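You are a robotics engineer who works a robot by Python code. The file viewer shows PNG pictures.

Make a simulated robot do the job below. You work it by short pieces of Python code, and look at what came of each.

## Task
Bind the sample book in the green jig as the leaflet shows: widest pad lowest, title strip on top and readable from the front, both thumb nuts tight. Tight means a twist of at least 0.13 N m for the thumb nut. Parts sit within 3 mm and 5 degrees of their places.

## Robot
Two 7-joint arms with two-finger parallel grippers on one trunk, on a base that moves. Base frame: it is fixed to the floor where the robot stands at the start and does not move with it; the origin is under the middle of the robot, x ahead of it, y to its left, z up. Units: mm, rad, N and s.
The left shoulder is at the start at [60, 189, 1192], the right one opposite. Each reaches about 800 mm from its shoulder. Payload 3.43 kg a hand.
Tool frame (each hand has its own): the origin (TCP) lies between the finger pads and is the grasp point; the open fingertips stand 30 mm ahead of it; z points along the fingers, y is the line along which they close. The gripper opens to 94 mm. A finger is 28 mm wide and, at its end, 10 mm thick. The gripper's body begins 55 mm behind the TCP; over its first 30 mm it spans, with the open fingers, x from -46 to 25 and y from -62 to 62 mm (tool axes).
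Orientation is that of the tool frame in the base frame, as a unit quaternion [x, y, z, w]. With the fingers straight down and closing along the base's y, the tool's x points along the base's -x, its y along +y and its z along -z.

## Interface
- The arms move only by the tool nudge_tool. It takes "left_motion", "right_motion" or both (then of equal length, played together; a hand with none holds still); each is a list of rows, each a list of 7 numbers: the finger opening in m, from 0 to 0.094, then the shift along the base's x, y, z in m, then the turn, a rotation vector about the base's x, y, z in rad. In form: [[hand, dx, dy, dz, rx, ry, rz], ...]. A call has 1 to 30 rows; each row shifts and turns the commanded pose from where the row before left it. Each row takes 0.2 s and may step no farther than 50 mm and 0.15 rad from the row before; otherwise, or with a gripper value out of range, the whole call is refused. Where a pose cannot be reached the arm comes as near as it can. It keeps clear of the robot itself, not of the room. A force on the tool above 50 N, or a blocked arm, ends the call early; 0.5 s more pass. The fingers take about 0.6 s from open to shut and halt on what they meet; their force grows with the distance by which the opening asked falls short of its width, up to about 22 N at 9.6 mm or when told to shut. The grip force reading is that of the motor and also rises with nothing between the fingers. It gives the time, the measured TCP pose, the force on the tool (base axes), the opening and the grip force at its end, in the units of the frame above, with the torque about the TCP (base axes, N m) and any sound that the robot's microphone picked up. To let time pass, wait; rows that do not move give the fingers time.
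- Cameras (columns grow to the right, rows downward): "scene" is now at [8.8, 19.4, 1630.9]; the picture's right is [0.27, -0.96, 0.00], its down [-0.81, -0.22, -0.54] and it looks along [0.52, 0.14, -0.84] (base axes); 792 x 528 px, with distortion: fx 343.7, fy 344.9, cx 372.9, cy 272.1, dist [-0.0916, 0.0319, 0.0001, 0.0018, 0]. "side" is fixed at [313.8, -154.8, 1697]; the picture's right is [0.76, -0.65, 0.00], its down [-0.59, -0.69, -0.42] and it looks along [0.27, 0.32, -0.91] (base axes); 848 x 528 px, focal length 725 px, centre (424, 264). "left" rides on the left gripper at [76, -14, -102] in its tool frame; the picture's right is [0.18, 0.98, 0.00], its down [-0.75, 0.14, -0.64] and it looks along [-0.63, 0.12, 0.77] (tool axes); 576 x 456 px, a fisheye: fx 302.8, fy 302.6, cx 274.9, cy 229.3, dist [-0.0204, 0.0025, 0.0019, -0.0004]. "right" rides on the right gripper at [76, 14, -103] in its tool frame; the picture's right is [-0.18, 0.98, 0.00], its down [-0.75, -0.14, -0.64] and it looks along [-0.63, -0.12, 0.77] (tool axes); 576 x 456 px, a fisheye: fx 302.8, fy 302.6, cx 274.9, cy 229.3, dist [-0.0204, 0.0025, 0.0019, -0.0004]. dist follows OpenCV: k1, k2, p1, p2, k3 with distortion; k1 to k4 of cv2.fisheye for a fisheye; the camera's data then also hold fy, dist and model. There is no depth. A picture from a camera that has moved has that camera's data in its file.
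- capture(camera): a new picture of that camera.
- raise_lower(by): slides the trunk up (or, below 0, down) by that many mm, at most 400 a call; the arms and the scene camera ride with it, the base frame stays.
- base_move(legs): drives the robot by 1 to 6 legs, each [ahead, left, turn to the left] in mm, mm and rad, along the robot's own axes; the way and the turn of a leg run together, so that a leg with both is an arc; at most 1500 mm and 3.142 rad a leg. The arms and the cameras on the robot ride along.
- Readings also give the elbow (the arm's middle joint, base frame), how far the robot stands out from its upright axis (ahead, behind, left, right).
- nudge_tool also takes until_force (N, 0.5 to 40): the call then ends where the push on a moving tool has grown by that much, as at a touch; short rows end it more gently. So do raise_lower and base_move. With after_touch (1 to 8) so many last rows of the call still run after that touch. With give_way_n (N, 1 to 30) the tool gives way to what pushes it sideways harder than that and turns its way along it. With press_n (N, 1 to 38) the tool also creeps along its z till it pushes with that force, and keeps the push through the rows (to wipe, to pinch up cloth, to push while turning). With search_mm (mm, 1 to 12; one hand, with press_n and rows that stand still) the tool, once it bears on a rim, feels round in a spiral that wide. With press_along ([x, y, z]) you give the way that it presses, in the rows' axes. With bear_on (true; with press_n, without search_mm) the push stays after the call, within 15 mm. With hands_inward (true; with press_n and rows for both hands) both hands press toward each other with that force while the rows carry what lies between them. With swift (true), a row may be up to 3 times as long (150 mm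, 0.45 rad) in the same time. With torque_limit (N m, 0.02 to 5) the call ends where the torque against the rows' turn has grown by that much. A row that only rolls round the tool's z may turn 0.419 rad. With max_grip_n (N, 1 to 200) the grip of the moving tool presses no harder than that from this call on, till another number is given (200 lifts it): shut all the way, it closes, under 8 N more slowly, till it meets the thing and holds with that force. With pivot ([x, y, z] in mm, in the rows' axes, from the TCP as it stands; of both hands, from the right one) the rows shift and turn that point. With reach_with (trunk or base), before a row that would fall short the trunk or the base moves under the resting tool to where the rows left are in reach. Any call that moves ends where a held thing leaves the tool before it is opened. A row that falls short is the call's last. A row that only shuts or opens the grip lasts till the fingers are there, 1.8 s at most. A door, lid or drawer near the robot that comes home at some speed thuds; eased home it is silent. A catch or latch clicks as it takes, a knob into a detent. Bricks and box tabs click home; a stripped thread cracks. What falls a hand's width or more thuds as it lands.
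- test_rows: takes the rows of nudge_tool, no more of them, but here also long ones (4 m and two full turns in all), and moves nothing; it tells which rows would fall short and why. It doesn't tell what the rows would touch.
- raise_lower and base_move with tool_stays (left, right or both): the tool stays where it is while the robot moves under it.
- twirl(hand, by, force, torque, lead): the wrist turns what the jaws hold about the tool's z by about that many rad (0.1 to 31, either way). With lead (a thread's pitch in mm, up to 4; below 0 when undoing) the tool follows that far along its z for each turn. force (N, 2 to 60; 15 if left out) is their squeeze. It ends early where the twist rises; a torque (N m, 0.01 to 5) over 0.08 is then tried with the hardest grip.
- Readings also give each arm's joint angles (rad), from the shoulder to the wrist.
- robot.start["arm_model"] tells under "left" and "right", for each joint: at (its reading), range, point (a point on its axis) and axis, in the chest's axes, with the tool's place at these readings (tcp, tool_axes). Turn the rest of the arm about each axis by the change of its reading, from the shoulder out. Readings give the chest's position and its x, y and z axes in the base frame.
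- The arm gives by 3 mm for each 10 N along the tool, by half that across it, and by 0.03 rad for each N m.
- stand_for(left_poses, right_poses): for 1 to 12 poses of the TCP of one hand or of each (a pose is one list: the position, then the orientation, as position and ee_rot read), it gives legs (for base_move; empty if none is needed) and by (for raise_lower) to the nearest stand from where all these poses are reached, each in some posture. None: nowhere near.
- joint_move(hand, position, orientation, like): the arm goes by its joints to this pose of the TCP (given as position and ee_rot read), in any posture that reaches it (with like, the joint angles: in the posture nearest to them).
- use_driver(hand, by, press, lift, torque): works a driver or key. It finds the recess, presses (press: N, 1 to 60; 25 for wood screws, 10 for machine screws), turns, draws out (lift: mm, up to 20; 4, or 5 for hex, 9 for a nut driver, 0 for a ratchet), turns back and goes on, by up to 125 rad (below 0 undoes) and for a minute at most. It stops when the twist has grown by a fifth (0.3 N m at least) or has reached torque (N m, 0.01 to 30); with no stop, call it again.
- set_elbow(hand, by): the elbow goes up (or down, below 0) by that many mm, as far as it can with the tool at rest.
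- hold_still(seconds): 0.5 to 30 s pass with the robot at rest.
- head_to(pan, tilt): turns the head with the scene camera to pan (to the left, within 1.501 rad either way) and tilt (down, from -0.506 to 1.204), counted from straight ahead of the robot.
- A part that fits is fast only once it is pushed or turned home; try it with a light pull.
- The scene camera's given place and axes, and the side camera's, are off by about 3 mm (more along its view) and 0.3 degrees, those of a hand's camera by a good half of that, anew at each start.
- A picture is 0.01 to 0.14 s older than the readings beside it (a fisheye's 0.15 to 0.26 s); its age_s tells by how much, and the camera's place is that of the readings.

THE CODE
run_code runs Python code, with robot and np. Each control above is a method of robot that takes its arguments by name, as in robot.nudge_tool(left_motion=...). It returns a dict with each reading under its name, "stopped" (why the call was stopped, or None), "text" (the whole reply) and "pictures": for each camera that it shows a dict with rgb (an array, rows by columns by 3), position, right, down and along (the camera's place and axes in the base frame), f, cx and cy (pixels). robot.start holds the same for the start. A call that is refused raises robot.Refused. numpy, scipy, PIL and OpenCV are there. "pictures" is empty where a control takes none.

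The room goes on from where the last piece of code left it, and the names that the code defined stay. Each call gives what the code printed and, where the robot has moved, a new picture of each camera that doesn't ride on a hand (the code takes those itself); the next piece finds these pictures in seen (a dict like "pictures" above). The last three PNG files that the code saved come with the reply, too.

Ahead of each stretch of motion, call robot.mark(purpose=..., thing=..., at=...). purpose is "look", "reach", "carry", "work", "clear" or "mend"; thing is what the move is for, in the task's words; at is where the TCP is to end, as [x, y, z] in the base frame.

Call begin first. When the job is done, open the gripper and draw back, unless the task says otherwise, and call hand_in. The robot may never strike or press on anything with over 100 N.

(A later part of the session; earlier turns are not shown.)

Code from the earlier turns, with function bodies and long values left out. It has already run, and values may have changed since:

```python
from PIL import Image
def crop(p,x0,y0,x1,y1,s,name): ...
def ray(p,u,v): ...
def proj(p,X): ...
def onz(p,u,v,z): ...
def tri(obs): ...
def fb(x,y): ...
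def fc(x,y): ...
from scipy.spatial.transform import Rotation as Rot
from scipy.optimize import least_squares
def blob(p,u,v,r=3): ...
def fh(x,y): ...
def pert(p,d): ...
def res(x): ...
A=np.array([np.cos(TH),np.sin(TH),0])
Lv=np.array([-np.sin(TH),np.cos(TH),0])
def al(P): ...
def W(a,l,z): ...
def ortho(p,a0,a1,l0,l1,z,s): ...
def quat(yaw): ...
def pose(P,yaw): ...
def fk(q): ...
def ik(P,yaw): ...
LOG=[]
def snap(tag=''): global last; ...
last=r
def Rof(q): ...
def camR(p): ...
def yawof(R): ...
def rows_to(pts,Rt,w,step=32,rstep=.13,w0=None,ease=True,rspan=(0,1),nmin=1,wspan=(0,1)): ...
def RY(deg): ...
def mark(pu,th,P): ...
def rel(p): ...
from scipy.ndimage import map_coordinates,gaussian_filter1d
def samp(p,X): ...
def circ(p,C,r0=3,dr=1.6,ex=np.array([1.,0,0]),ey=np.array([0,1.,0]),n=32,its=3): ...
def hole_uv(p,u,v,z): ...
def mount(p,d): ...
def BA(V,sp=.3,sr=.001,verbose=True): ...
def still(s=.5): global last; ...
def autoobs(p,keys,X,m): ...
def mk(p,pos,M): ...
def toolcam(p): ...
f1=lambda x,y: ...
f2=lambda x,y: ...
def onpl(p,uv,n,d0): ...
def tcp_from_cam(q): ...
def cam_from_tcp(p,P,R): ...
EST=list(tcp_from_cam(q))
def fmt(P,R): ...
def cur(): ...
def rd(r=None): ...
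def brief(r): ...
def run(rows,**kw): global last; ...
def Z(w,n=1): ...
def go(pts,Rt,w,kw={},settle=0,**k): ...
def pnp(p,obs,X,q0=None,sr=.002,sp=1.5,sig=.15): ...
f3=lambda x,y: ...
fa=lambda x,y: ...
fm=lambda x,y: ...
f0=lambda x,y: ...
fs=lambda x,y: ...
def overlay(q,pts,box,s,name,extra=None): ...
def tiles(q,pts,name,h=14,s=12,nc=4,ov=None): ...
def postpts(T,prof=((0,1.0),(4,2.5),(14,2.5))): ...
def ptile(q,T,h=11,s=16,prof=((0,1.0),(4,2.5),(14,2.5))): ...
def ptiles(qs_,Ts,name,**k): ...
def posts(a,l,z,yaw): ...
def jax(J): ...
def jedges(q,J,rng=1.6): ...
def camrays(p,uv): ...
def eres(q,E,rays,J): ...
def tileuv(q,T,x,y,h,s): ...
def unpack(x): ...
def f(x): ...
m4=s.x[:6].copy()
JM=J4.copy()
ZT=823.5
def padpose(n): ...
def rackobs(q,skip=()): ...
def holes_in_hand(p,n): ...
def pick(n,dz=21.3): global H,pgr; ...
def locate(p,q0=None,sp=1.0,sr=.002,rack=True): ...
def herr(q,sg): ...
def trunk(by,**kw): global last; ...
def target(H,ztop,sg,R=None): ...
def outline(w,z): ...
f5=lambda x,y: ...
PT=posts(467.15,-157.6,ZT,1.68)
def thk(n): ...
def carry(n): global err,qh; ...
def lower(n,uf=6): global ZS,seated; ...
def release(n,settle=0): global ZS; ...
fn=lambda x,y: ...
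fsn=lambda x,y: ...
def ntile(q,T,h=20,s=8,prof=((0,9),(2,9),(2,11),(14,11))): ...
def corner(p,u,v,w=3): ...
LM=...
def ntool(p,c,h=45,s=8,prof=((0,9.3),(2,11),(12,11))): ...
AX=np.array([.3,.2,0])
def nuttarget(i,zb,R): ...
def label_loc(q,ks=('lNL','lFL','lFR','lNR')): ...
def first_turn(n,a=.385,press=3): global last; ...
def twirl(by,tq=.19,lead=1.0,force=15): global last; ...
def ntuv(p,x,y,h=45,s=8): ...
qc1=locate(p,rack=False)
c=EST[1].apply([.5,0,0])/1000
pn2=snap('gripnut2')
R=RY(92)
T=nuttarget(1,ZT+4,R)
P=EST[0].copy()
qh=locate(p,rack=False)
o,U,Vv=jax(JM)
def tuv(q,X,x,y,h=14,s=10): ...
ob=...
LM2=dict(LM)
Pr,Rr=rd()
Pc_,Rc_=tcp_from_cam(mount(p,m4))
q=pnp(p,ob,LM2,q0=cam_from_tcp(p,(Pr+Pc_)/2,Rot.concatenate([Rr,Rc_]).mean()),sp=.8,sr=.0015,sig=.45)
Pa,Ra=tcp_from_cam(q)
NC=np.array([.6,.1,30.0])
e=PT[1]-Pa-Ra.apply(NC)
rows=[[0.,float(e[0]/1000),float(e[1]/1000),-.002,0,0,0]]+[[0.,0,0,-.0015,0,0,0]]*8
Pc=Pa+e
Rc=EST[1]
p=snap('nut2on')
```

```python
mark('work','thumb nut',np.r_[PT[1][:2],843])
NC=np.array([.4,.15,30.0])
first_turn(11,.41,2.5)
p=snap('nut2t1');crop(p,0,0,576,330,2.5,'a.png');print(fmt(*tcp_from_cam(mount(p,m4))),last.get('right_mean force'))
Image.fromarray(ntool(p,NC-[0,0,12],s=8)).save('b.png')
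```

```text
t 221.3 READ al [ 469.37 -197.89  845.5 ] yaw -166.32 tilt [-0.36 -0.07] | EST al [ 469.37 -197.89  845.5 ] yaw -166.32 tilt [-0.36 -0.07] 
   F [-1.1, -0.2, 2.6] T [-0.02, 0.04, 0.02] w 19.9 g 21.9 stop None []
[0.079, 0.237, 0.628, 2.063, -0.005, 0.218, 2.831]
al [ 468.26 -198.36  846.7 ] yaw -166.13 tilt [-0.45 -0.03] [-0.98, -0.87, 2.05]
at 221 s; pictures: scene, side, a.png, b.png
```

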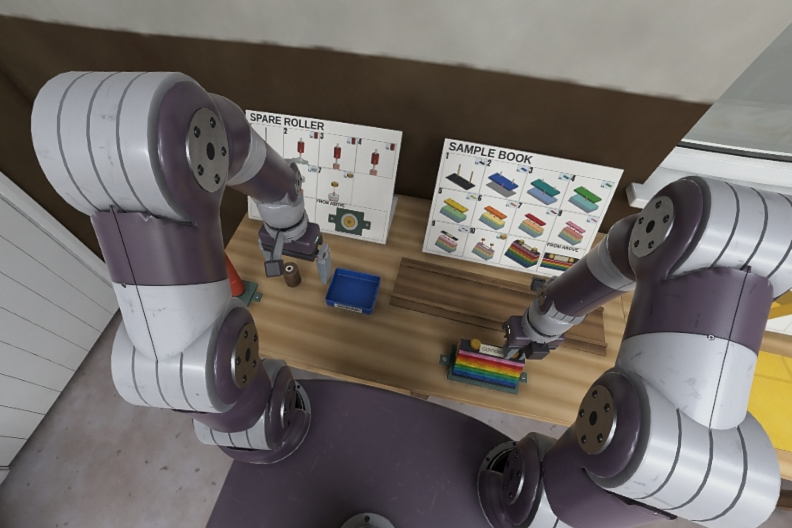

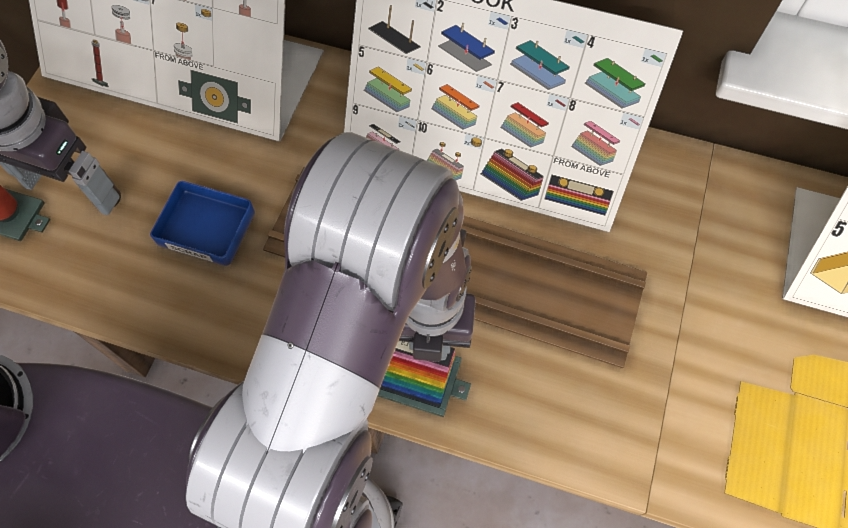

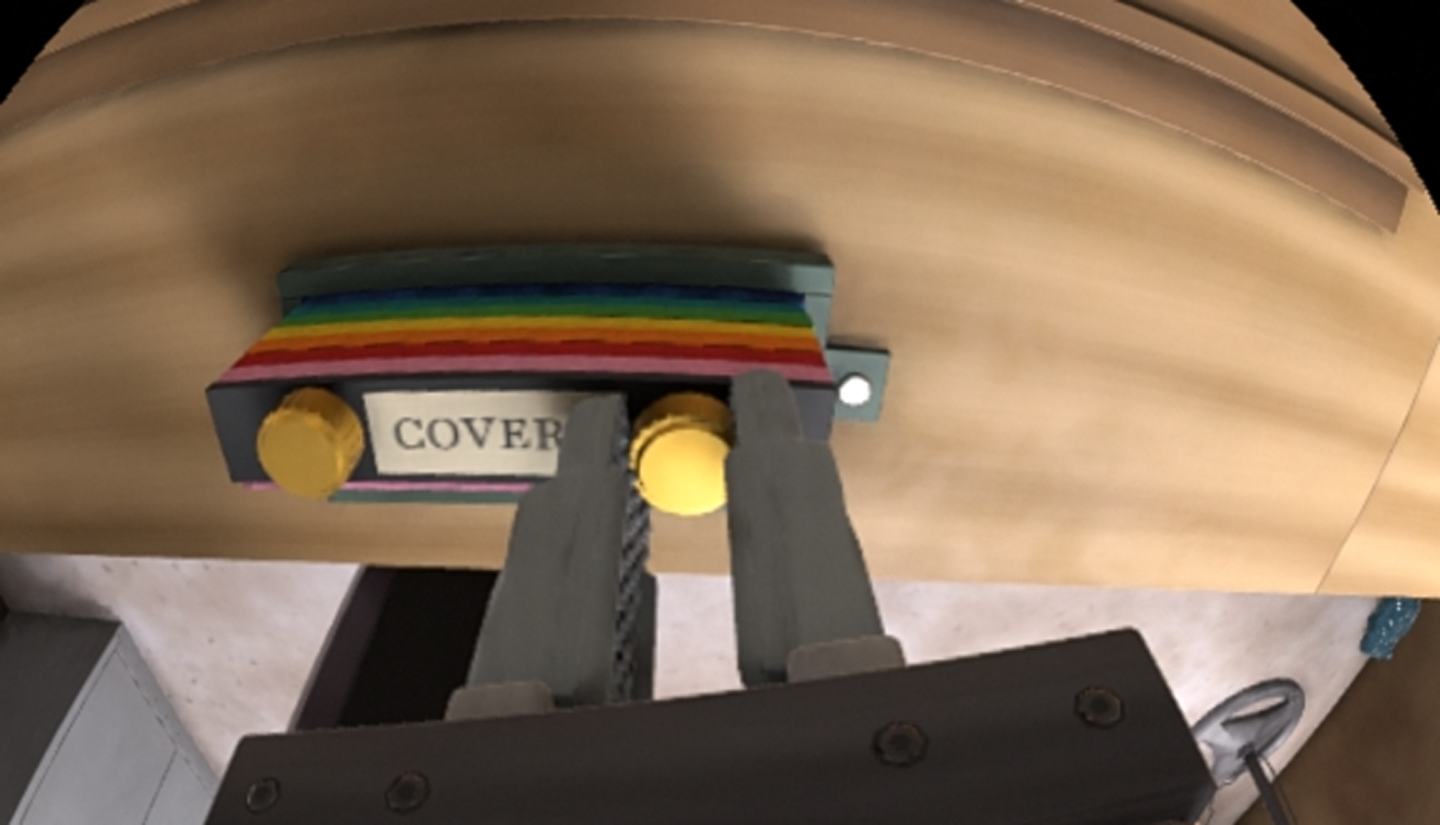

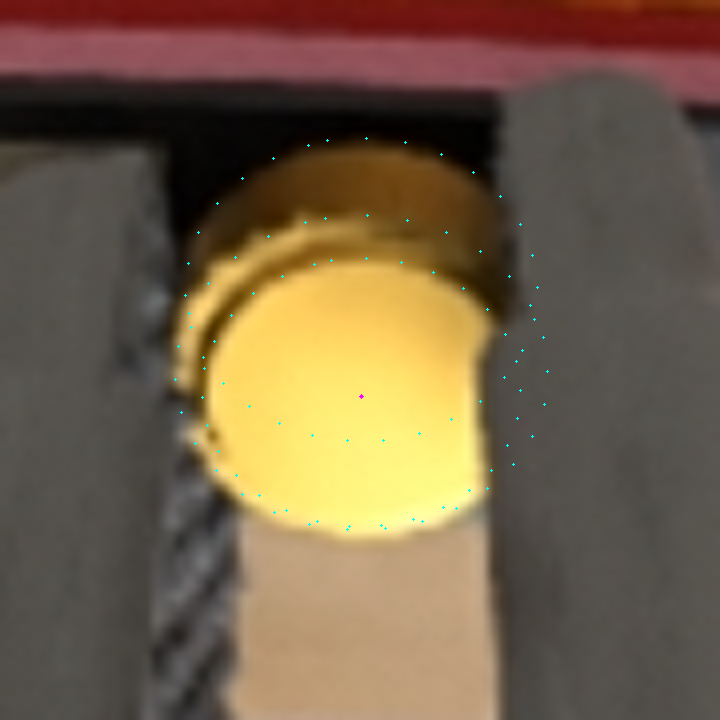

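```python
def stroke(tl=.1,n=14,a=.39):
    global last
    F=np.array(last.get('right_mean force',[0,0,0]));c=np.clip(F*[.15,.15,.3],-1,1)/1000
    run([[.030,float(c[0]),float(c[1]),float(c[2]),0,0,0]]+Z(30)+[[.030,0,0,0,0,0,a]]*n+Z(30)+Z(0,2))
    last=robot.nudge_tool(right_motion=[[0.,0,0,0,0,0,-a]]*n+Z(0,2),press_n=2.5,torque_limit=tl);EST[:]=rd();brief(last);print(last['right_joint angles'],last.get('right_mean force'))
    return last['stopped']
for i in range(2):
    if stroke():break
p=snap('nut2t2');crop(p,0,0,576,330,2.5,'a.png');print(fmt(*tcp_from_cam(mount(p,m4))))
Image.fromarray(ntool(p,NC-[0,0,12],s=8)).save('b.png')
```

```text
t 226.0 READ al [ 469.68 -197.95  845.6 ] yaw 147.04 tilt [-0.1   0.06] | EST al [ 469.17 -197.93  846.12] yaw 146.52 tilt [-0.29  0.22] 
   F [-0.3, 0.0, 2.0] T [0.01, -0.01, 0.0] w 19.9 g 22.5 stop None []
t 229.4 READ al [ 467.98 -197.9   844.9 ] yaw -165.96 tilt [-0.11  0.02] | EST al [ 467.98 -197.9   844.9 ] yaw -165.96 tilt [-0.11  0.02] 
   F [1.1, 1.3, 2.8] T [-0.01, 0.0, -0.02] w 19.9 g 22.2 stop None []
[0.08, 0.232, 0.637, 2.061, 0.0, 0.211, 2.82] [0.48, 1.16, 2.37]
t 234.5 READ al [ 468.01 -198.04  844.4 ] yaw 147.04 tilt [-0.22 -0.14] | EST al [ 468.13 -197.79  845.61] yaw 146.88 tilt [-0.07  0.09] 
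   F [0.2, 0.5, 1.0] T [0.01, -0.04, 0.02] w 19.9 g 21.9 stop None []
t 237.9 READ al [ 468.77 -198.93  843.7 ] yaw -166.21 tilt [-0.03 -0.23] | EST al [ 468.77 -198.93  843.7 ] yaw -166.21 tilt [-0.03 -0.23] 
   F [1.2, 0.1, 2.6] T [0.06, -0.05, -0.01] w 19.9 g 22.0 stop None []
[0.077, 0.262, 0.599, 2.087, -0.014, 0.194, 2.836] [-0.14, 0.9, 2.23]
al [ 469.87 -199.58  844.51] yaw -166.08 tilt [-0.   -0.23]
at 238 s; pictures: scene, side, a.png, b.png
```

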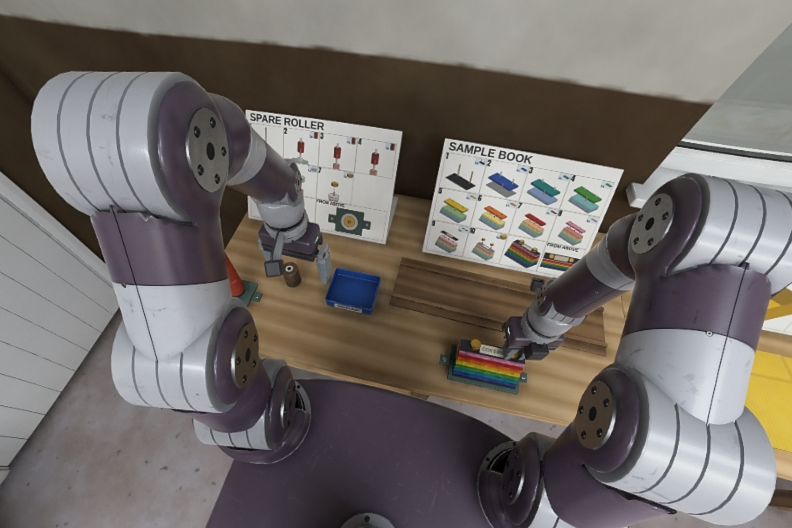

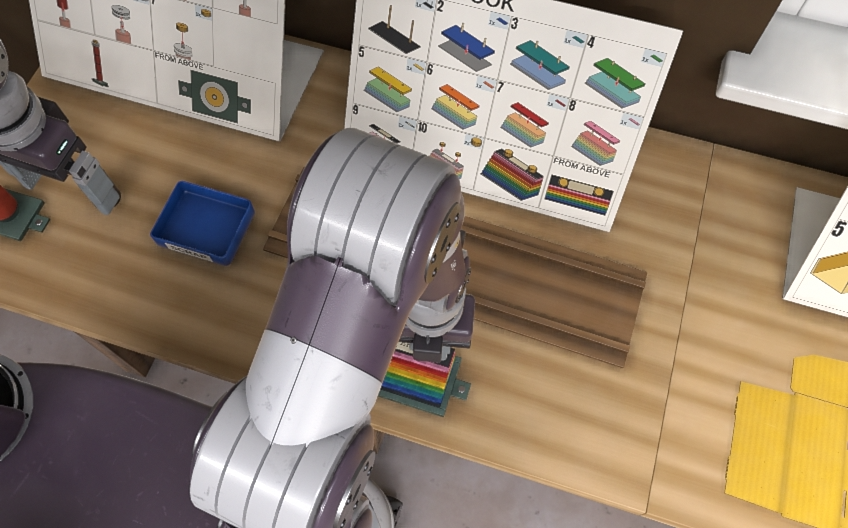

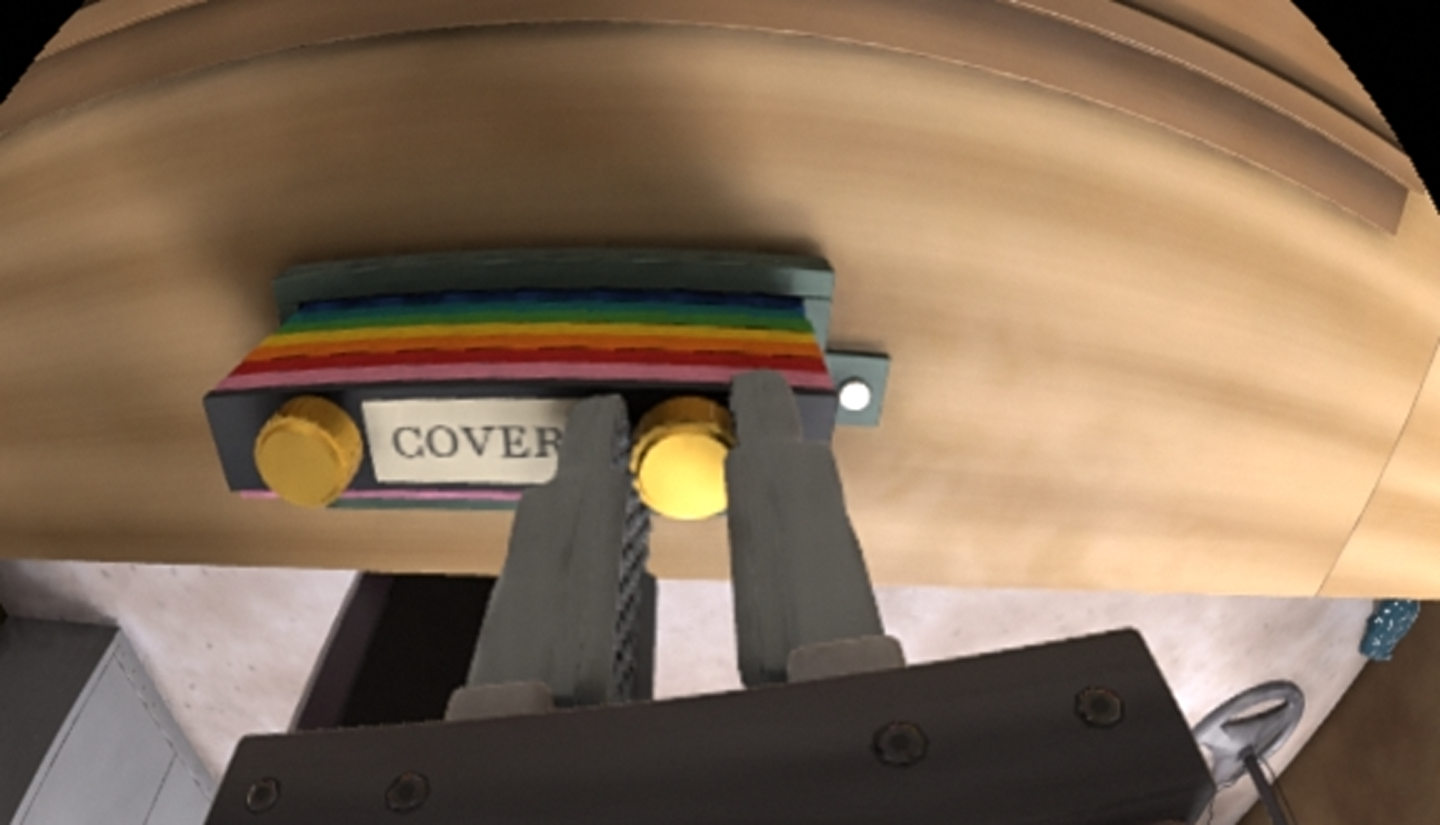

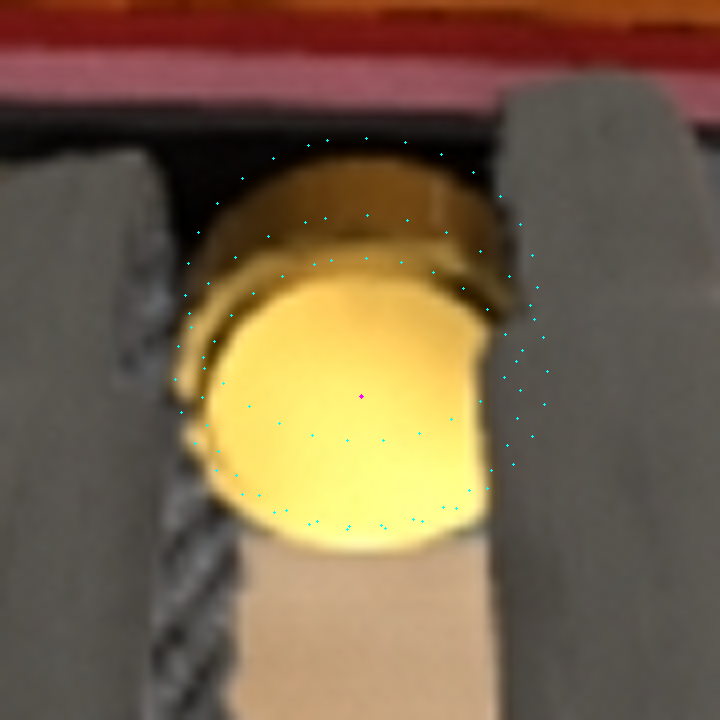

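```python
for i in range(2):
    last['right_mean force'][2]+=1.2
    if stroke():break
p=snap('nut2t3');crop(p,0,0,576,330,2.5,'a.png');print(fmt(*tcp_from_cam(mount(p,m4))))
Image.fromarray(ntool(p,NC-[0,0,12],s=8)).save('b.png')
```

```text
t 242.3 READ al [ 469.11 -199.35  843.4 ] yaw 146.81 tilt [-0.1   0.06] | EST al [ 468.82 -198.8   844.7 ] yaw 146.62 tilt [-0.19 -0.13] 
   F [-1.0, 0.9, -0.5] T [-0.01, 0.03, 0.0] w 19.9 g 21.5 stop None []
t 245.7 READ al [ 469.26 -197.48  843.7 ] yaw -166.21 tilt [0. 0.] | EST al [ 469.26 -197.48  843.7 ] yaw -166.21 tilt [0. 0.] 
   F [-0.6, 2.0, 1.6] T [-0.06, -0.07, 0.01] w 19.9 g 21.8 stop None []
[0.082, 0.29, 0.56, 2.11, 0.01, 0.18, 2.81] [-0.31, 2.39, 2.79]
t 250.1 READ al [ 469.27 -198.87  844.8 ] yaw 146.93 tilt [-0.31 -0.08] | EST al [ 469.39 -197.15  844.7 ] yaw 146.62 tilt [0. 0.] 
   F [0.7, 1.7, 3.0] T [-0.04, 0.02, 0.01] w 19.9 g 21.9 stop None []
t 253.8 READ al [ 469.09 -197.96  843.4 ] yaw -138.30 tilt [-0.1  -0.13] | EST al [ 469.09 -197.96  843.4 ] yaw -138.30 tilt [-0.1  -0.13] 
   F [-0.2, 1.5, -0.1] T [0.0, 0.0, -0.09] w 19.9 g 21.8 stop stopped in row 14 (right hand): the torque grew by the amount asked; the commanded pose is now the measured one ['stopped in row 14 (right hand): the torque grew by the amount asked; the commanded pose is now the measured one']
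[0.077, 0.272, 0.588, 2.093, -0.002, 0.188, 2.339] None
al [ 470.83 -198.71  844.49] yaw -138.15 tilt [-0.17 -0.02]
at 254 s; pictures: scene, side, a.png, b.png
```

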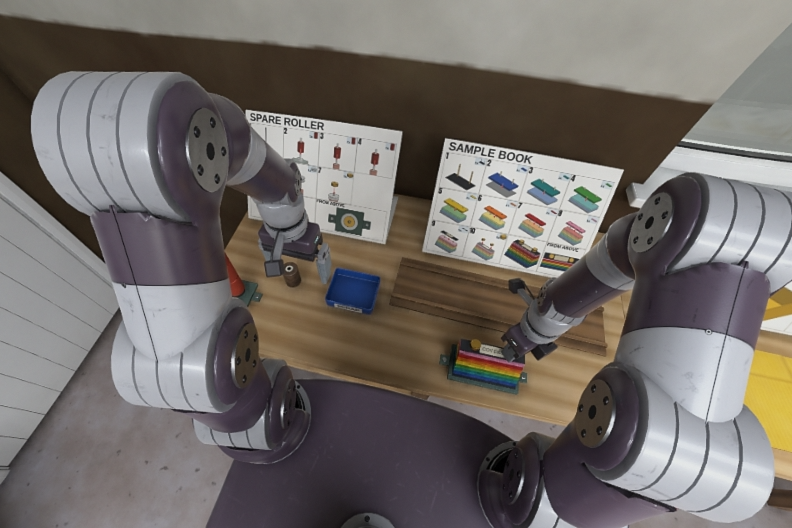

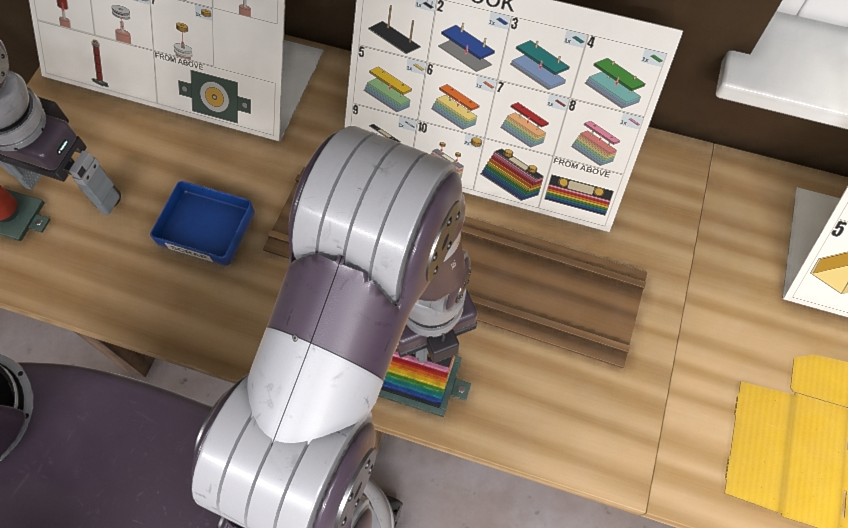

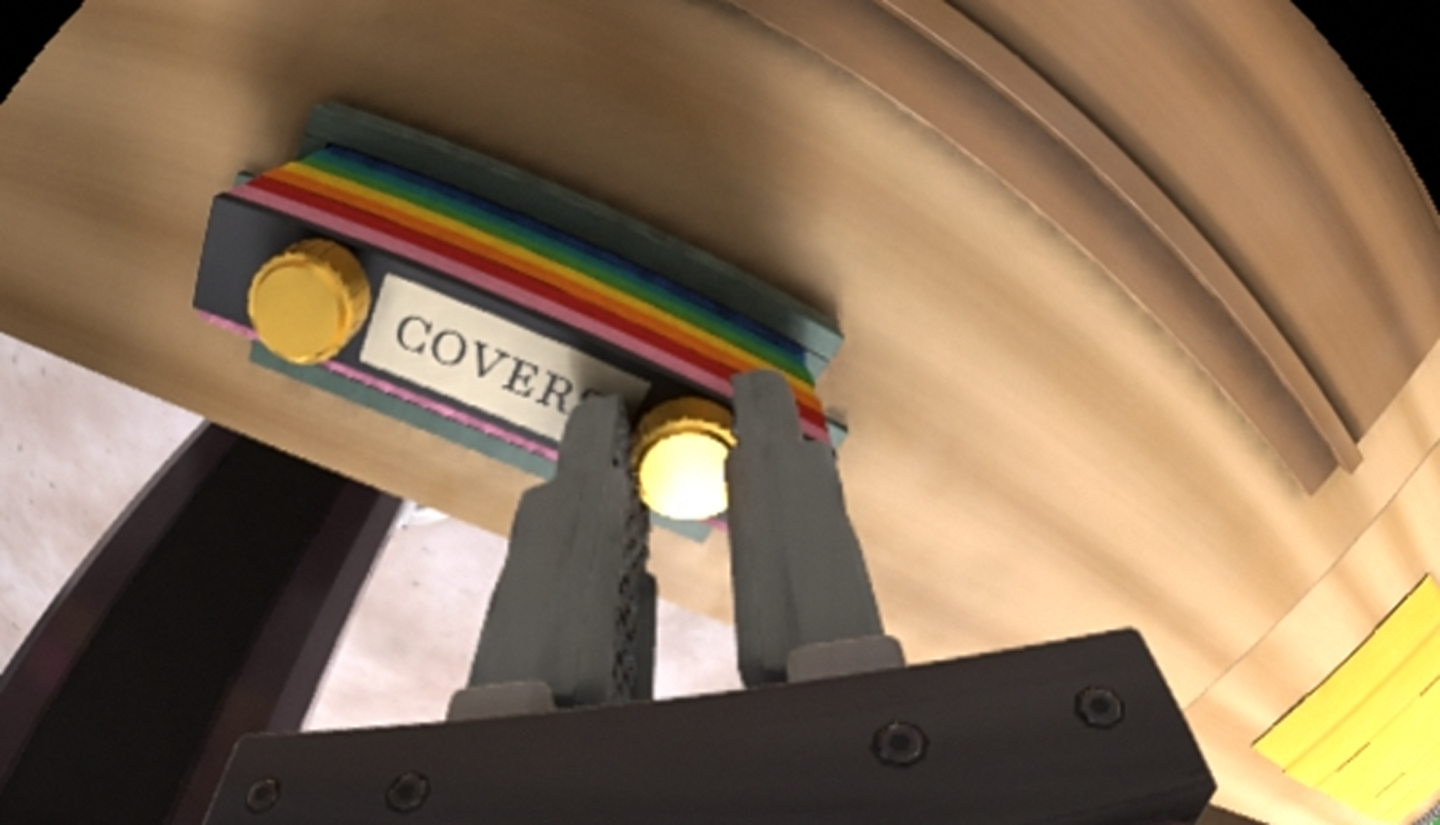

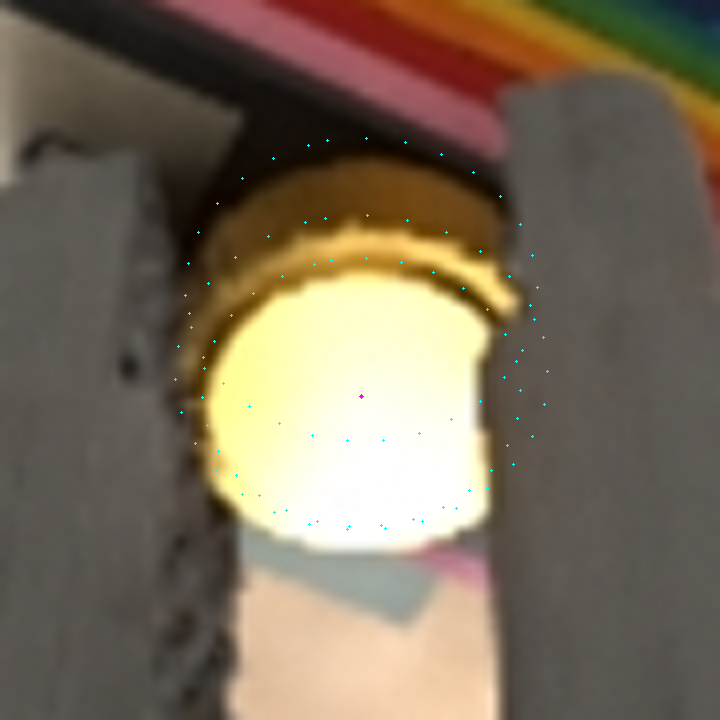

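```python
run([[0.,0,0,0,0,0,-.05]]*6,torque_limit=.34);print(last['right_joint angles'])
```

```text
t 255.2 READ al [ 469.13 -198.1   843.4 ] yaw -154.88 tilt [-0.11  0.  ] | EST al [ 469.09 -197.96  843.4 ] yaw -155.49 tilt [-0.13 -0.09] 
   F [0.2, 0.7, 0.0] T [0.01, -0.03, 0.1] w 19.9 g 22.4 stop None []
[0.079, 0.272, 0.59, 2.091, -0.002, 0.19, 2.628]
at 255 s; pictures: scene, side
```

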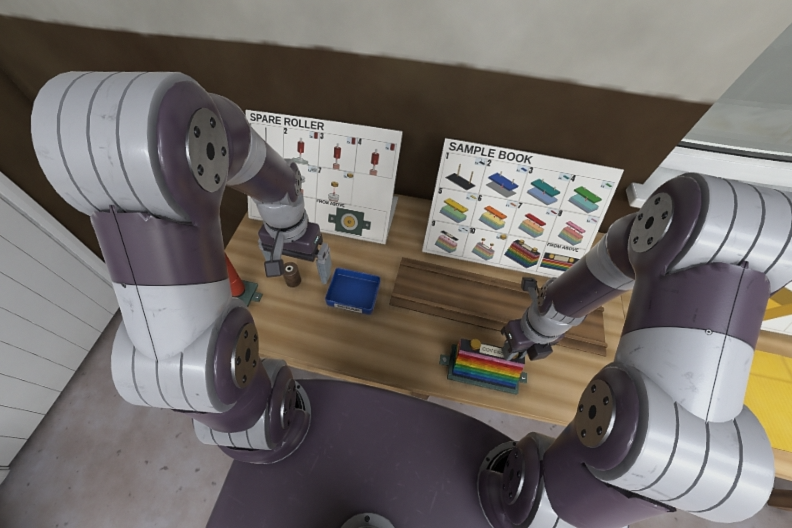

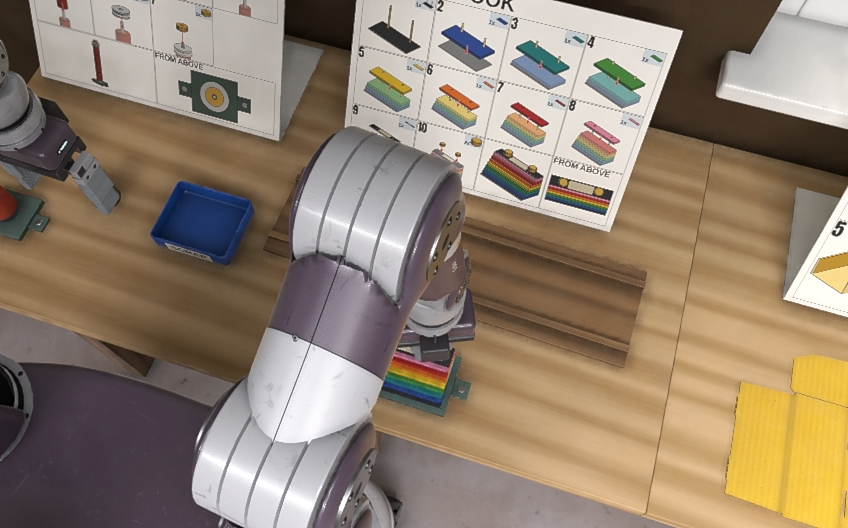

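```python
c=W(-.3,.3,-.9)/1000
run([[.030,float(c[0]),float(c[1]),0,0,0,0],[.030,0,0,float(c[2]),0,0,0]]+[[.030,0,0,0,0,0,.36]]*5+Z(30)+Z(0,3))
run([[0.,0,0,0,0,0,-.05]]*12,torque_limit=.2);print(last['right_joint angles'])
p=snap('nut2t4');crop(p,0,0,576,330,2.5,'a.png')
```

```text
t 258.2 READ al [ 469.88 -197.6   841.6 ] yaw -52.01 tilt [0.15 0.17] | EST al [ 468.79 -197.66  842.5 ] yaw -52.36 tilt [ 0.12 -0.11] 
   F [-0.2, 0.9, -0.9] T [0.04, 0.0, 0.01] w 20.2 g 21.6 stop None []
t 261.7 READ al [ 469.84 -197.47  841.6 ] yaw -86.06 tilt [-0.1  -0.06] | EST al [ 468.79 -197.66  842.5 ] yaw -86.74 tilt [ 0.04 -0.16] 
   F [-0.7, -0.1, 0.5] T [-0.04, 0.05, 0.14] w 19.4 g 22.2 stop None []
[0.077, 0.267, 0.602, 2.082, -0.005, 0.192, 1.431]
at 262 s; pictures: scene, side, a.png
```

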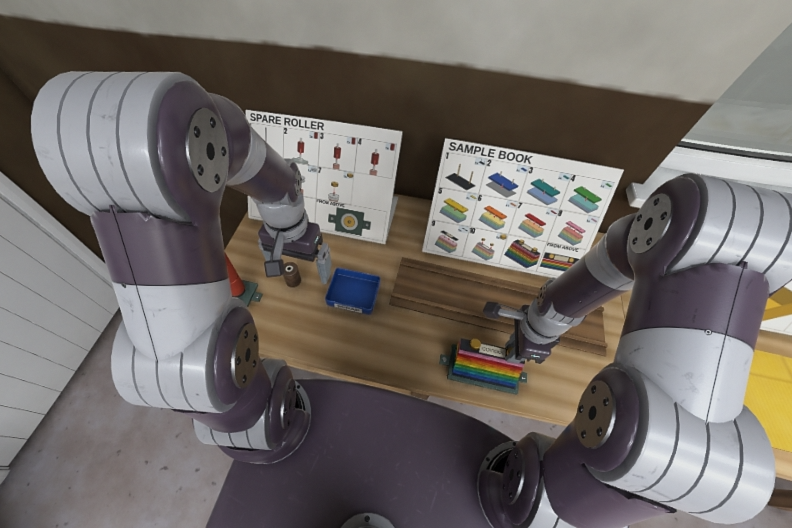

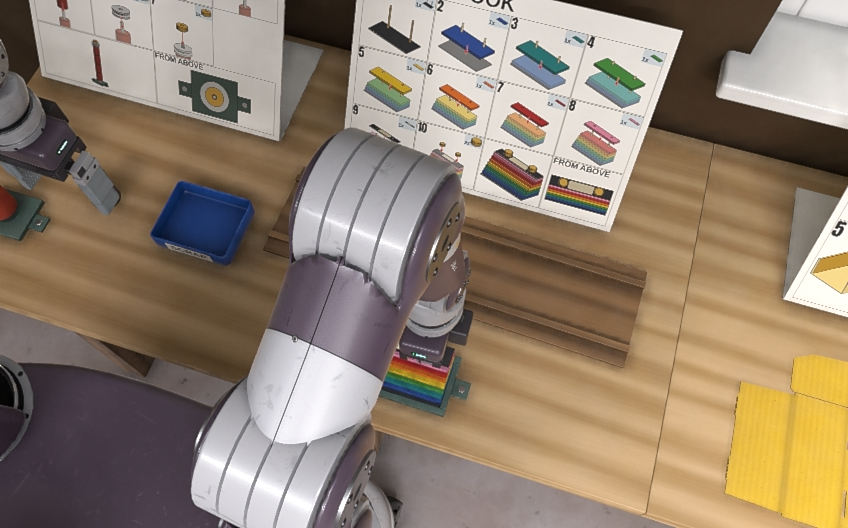

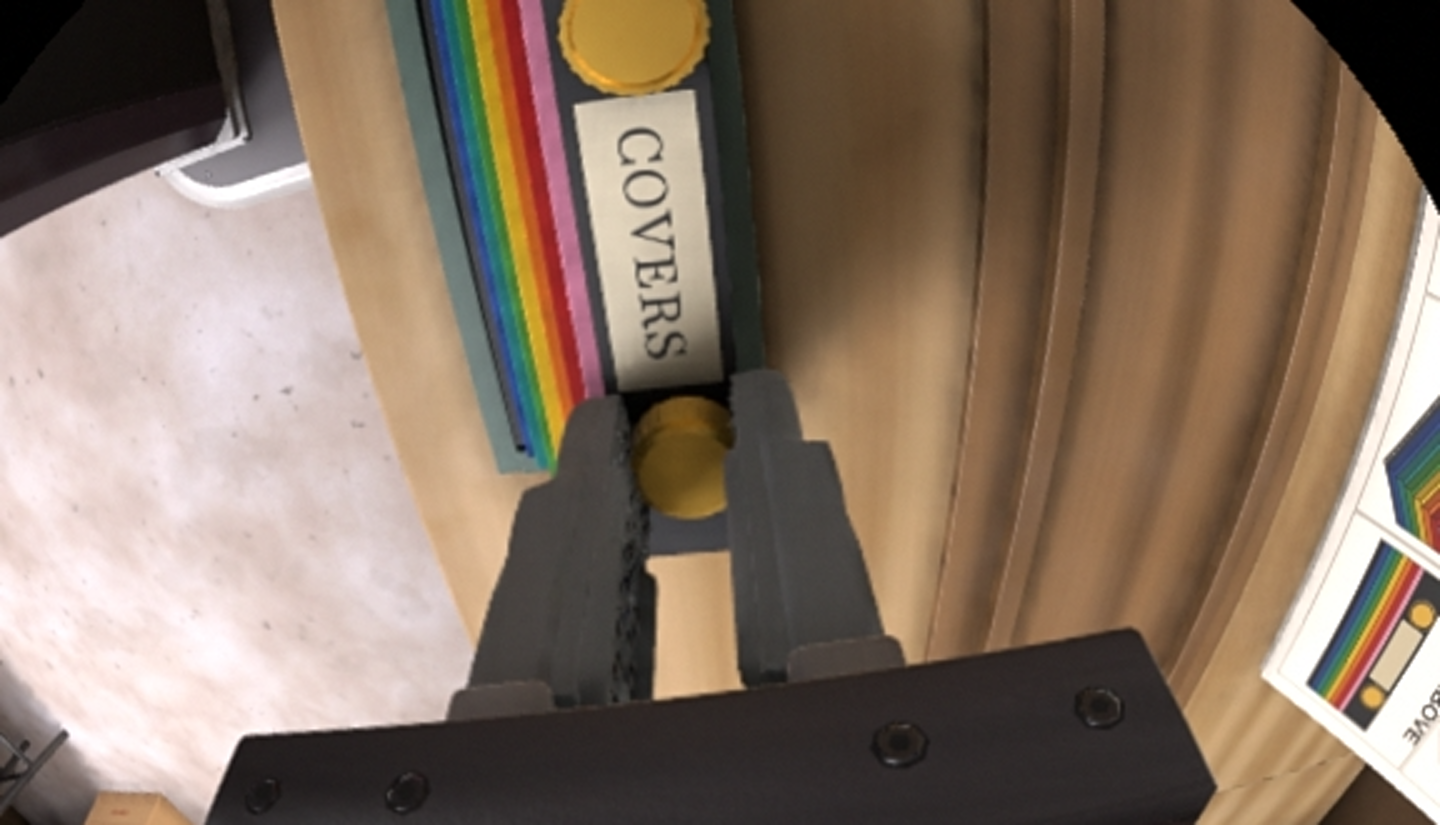

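```python
run([[0.,0,0,0,0,0,-.05]]*8,torque_limit=.12);print(last['right_joint angles'])
```

```text
t 263.9 READ al [ 469.47 -197.72  841.5 ] yaw -109.04 tilt [ 0.15 -0.07] | EST al [ 468.79 -197.66  842.5 ] yaw -109.65 tilt [-0.03 -0.16] 
   F [-2.1, 0.2, 0.1] T [-0.05, 0.03, 0.15] w 19.4 g 21.7 stop None []
[0.08, 0.264, 0.604, 2.086, 0.01, 0.185, 1.815]
at 264 s; pictures: scene, side
```

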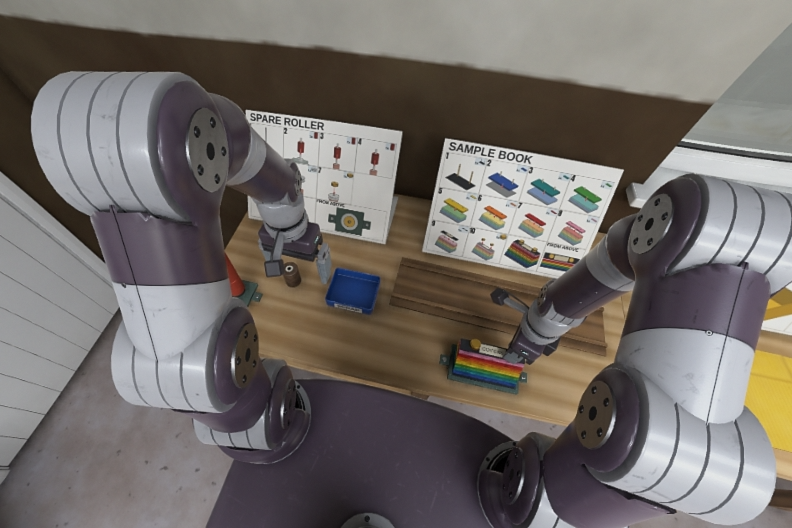

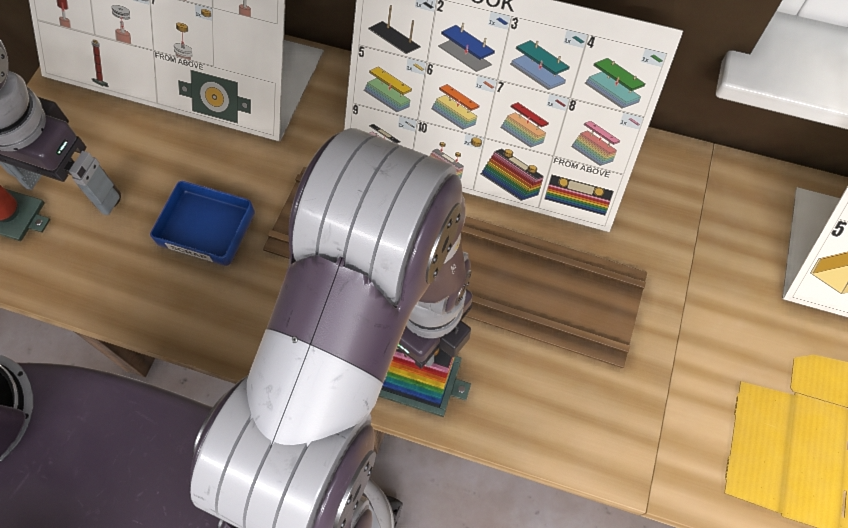

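```python
for i in range(3): still()
pa_=snap('tC')
run([[0.,0,0,0,0,0,-.05]]*8,torque_limit=.14);print(last['right_joint angles'])
pb_=snap('tD')
Image.fromarray(np.hstack([ntool(pa_,[0,.2,17],s=8,prof=()),ntool(pb_,[0,.2,17],s=8,prof=())])).save('b.png')
```

```text
t 264.4 READ al [ 469.47 -197.72  841.5 ] yaw -109.20 tilt [ 0.15 -0.07] | EST al [ 468.79 -197.66  842.5 ] yaw -109.65 tilt [-0.03 -0.16] 
   F [-0.1, 1.0, -0.4] T [0.0, -0.01, 0.05] w 19.4 g 21.5 stop None []
t 264.9 READ al [ 469.55 -197.77  841.5 ] yaw -109.20 tilt [ 0.15 -0.07] | EST al [ 468.79 -197.66  842.5 ] yaw -109.65 tilt [-0.03 -0.16] 
   F [-0.7, 0.0, -0.2] T [-0.03, 0.0, 0.08] w 19.4 g 22.3 stop None []
t 265.4 READ al [ 469.55 -197.77  841.5 ] yaw -109.20 tilt [ 0.15 -0.07] | EST al [ 468.79 -197.66  842.5 ] yaw -109.65 tilt [-0.03 -0.16] 
   F [-0.4, 0.8, -0.2] T [-0.03, 0.01, 0.1] w 19.4 g 21.8 stop None []
t 267.3 READ al [ 469.86 -197.83  841.5 ] yaw -118.62 tilt [0.11 0.03] | EST al [ 469.86 -197.83  841.5 ] yaw -118.62 tilt [0.11 0.03] 
   F [0.3, 0.9, 0.1] T [0.06, -0.07, -0.03] w 19.4 g 22.0 stop stopped in row 4 (right hand): the torque grew by the amount asked; the commanded pose is now the measured one ['stopped in row 4 (right hand): the torque grew by the amount asked; the commanded pose is now the measured one']
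[0.08, 0.264, 0.604, 2.086, 0.009, 0.185, 1.981]
at 267 s; pictures: scene, side, b.png
```

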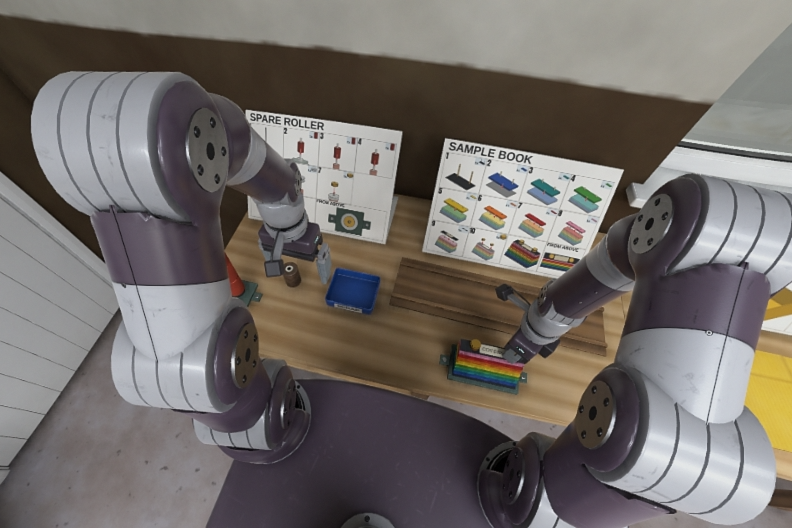

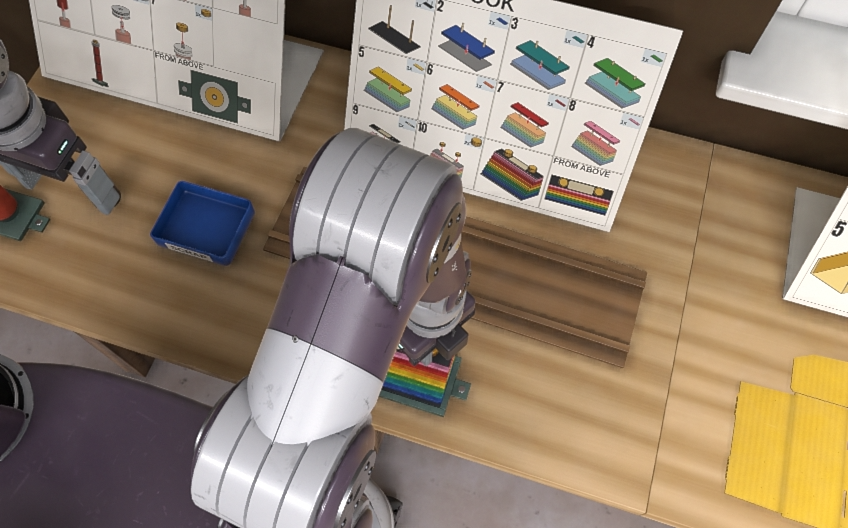

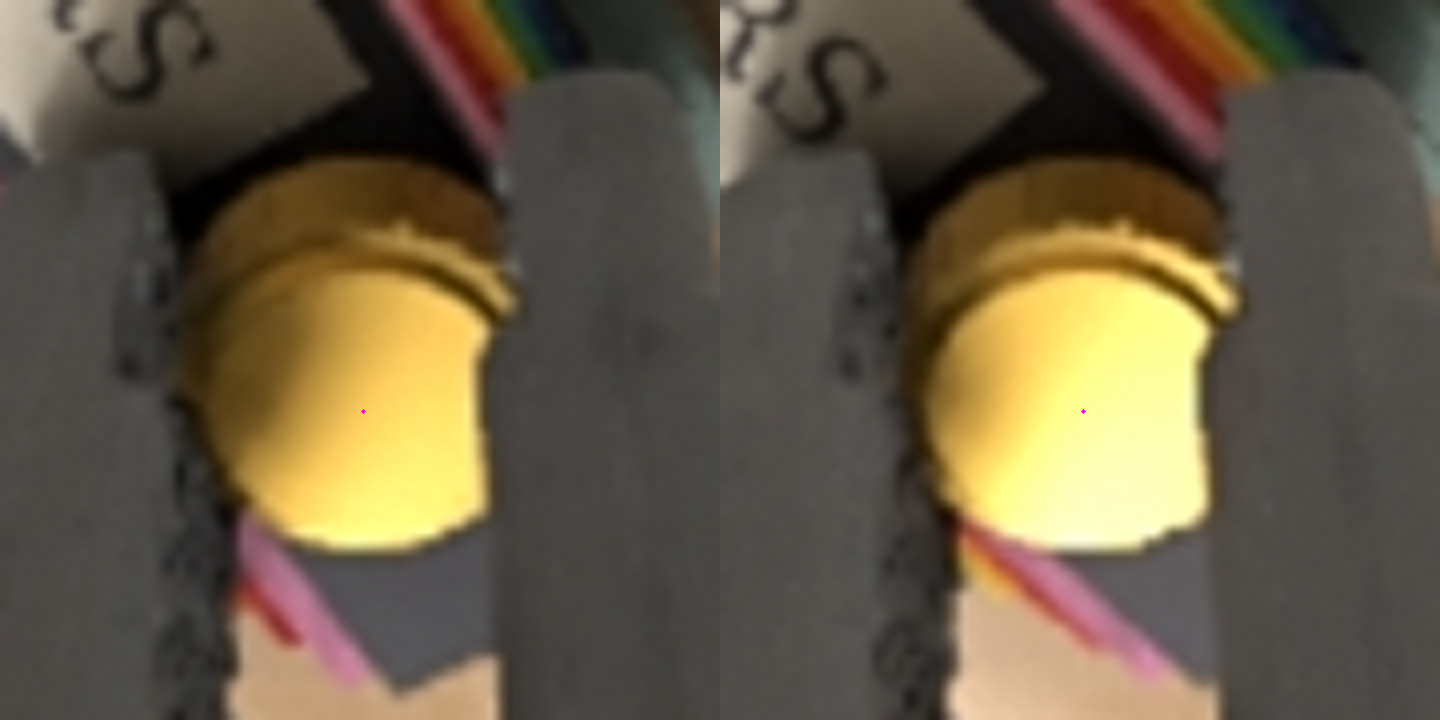

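```python
LD={x['tag']:x for x in LOG}
for t in('downti','nut1tw','tA','tB','nut2t3','nut2t4','tC','tD'):
    x=LD[t];print(t,x['tcp'][2],round(tcp_from_cam(mount(x,m4))[0][2],2))
def labelfit(x):
    Pc_,Rc_=tcp_from_cam(mount(x,m4));q0=cam_from_tcp(x,(x['tcp']+Pc_)/2,Rot.concatenate([Rof(x['q']),Rc_]).mean());q=q0
    c=np.mean([LM[k] for k in('lNL','lFL','lFR','lNR')],0);Rl=Rot.from_euler('z',np.radians(2.0));U,Vv=Rl.apply(A),Rl.apply(Lv)
    for it in range(3):
        E=[]
        for n_,t_,off,h in[(U,Vv,10,25),(-U,Vv,10,25),(Vv,U,28,8),(-Vv,U,28,8)]:
            for s_ in np.arange(-h,h+.1,1.):
                ss=np.linspace(-1.8,1.8,37);X=c+n_*(off+ss[:,None])+t_*s_;v=samp(q,X)[:,1];g=-gaussian_filter1d(v,2,order=1);k=g.argmax()
                if 3<k<33 and v[0]>1.6*v[k:].min() and v[0]>90:
                    d=(g[k-1]-g[k+1])/(2*(g[k-1]-2*g[k]+g[k+1]));E.append((*proj(q,X[k]+n_*d*.1)[0],*n_,off))
        E=np.array(E);rays=camrays(q,E[:,:2])
        def f(d):
            qq=pert(q0,d);D=rays@np.stack([qq['right'],qq['down'],qq['along']]);X=qq['position']+D*((c[2]-qq['position'][2])/D[:,2])[:,None]-c
            return np.r_[((X*E[:,2:5]).sum(1)-E[:,5])/.15,d[:3]/2,d[3:]/[.001,.001,.01]]
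        s=least_squares(f,np.zeros(6),x_scale=[1,1,1,.003,.003,.003],loss='soft_l1');q=pert(q0,s.x)
    print(x['tag'],len(E),'rms %.2f'%(s.fun[:-6].std()*.15),fmt(*tcp_from_cam(q)),'read',x['tcp'][2],round(Pc_[2],1));return q
for t in('downti','clearti','hovernut1','nut1on','nut1open','nut2t3','nut2t4','tC','tD'):labelfit(LD[t])
```

```text
downti 837.2 837.86
nut1tw 841.4 843.73
tA 841.6 843.92
tB 841.6 842.78
nut2t3 843.4 844.49
nut2t4 841.6 843.18
tC 841.5 842.94
tD 841.5 842.73
downti 84 rms 0.31 al [ 465.22 -157.6   835.28] yaw -87.13 tilt [0.01 0.22] read 837.2 837.9
clearti 136 rms 0.13 al [ 464.85 -157.76  863.53] yaw -87.71 tilt [-0.07  0.14] read 863.3 865.2
hovernut1 136 rms 0.09 al [ 464.68 -117.55  855.77] yaw 92.22 tilt [-0.31  0.32] read 856.6 856.4
nut1on 136 rms 0.09 al [ 465.56 -117.63  846.03] yaw 92.72 tilt [-0.22  0.21] read 846.7 847.9
nut1open 136 rms 0.09 al [ 465.15 -117.9   844.12] yaw 92.62 tilt [-0.37 -0.23] read 845.1 845.1
nut2t3 101 rms 0.08 al [ 467.86 -197.26  842.31] yaw -139.67 tilt [-0.13 -0.08] read 843.4 844.5
nut2t4 24 rms 0.09 al [ 474.69 -198.1   842.02] yaw -83.24 tilt [-0.14 -0.1 ] read 841.6 843.2
tC 16 rms 0.07 al [ 470.79 -198.15  842.14] yaw -108.40 tilt [0.11 0.01] read 841.5 842.9
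tD 17 rms 0.04 al [ 469.97 -198.08  842.13] yaw -118.46 tilt [0.08 0.02] read 841.5 842.7
at 267 s; pictures: none, as the robot has not moved
```

```python
EST[0]=W(468.9,-197.8,842.0);P=EST[0].copy();R=RY(-60);G=np.r_[PT[0][:2],844.2]-R.apply(AX)+W(.3,0,0)
mark('reach','thumb nut',G)
run(Z(34,2)+rows_to([np.r_[P[:2],864],np.r_[G[:2],864],G],R,34,step=22,rstep=.145,rspan=(.05,.9))+Z(34,2))
p=snap('recheck1');crop(p,0,0,576,330,2.5,'a.png');print(fmt(*tcp_from_cam(mount(p,m4))));Image.fromarray(ntool(p,[.3,.2,19.2],s=8)).save('b.png')
```

```text
t 270.7 READ al [ 466.53 -117.6   843.6 ] yaw -60.02 tilt [0.08 0.08] | EST al [ 466.25 -117.98  844.2 ] yaw -60.00 tilt [0. 0.] 
   F [-0.2, 0.3, 0.2] T [-0.03, 0.03, 0.01] w 34.3 g 0.3 stop None []
al [ 467.19 -118.28  844.95] yaw -59.89 tilt [-0.06  0.17]
at 271 s; pictures: scene, side, a.png, b.png
```

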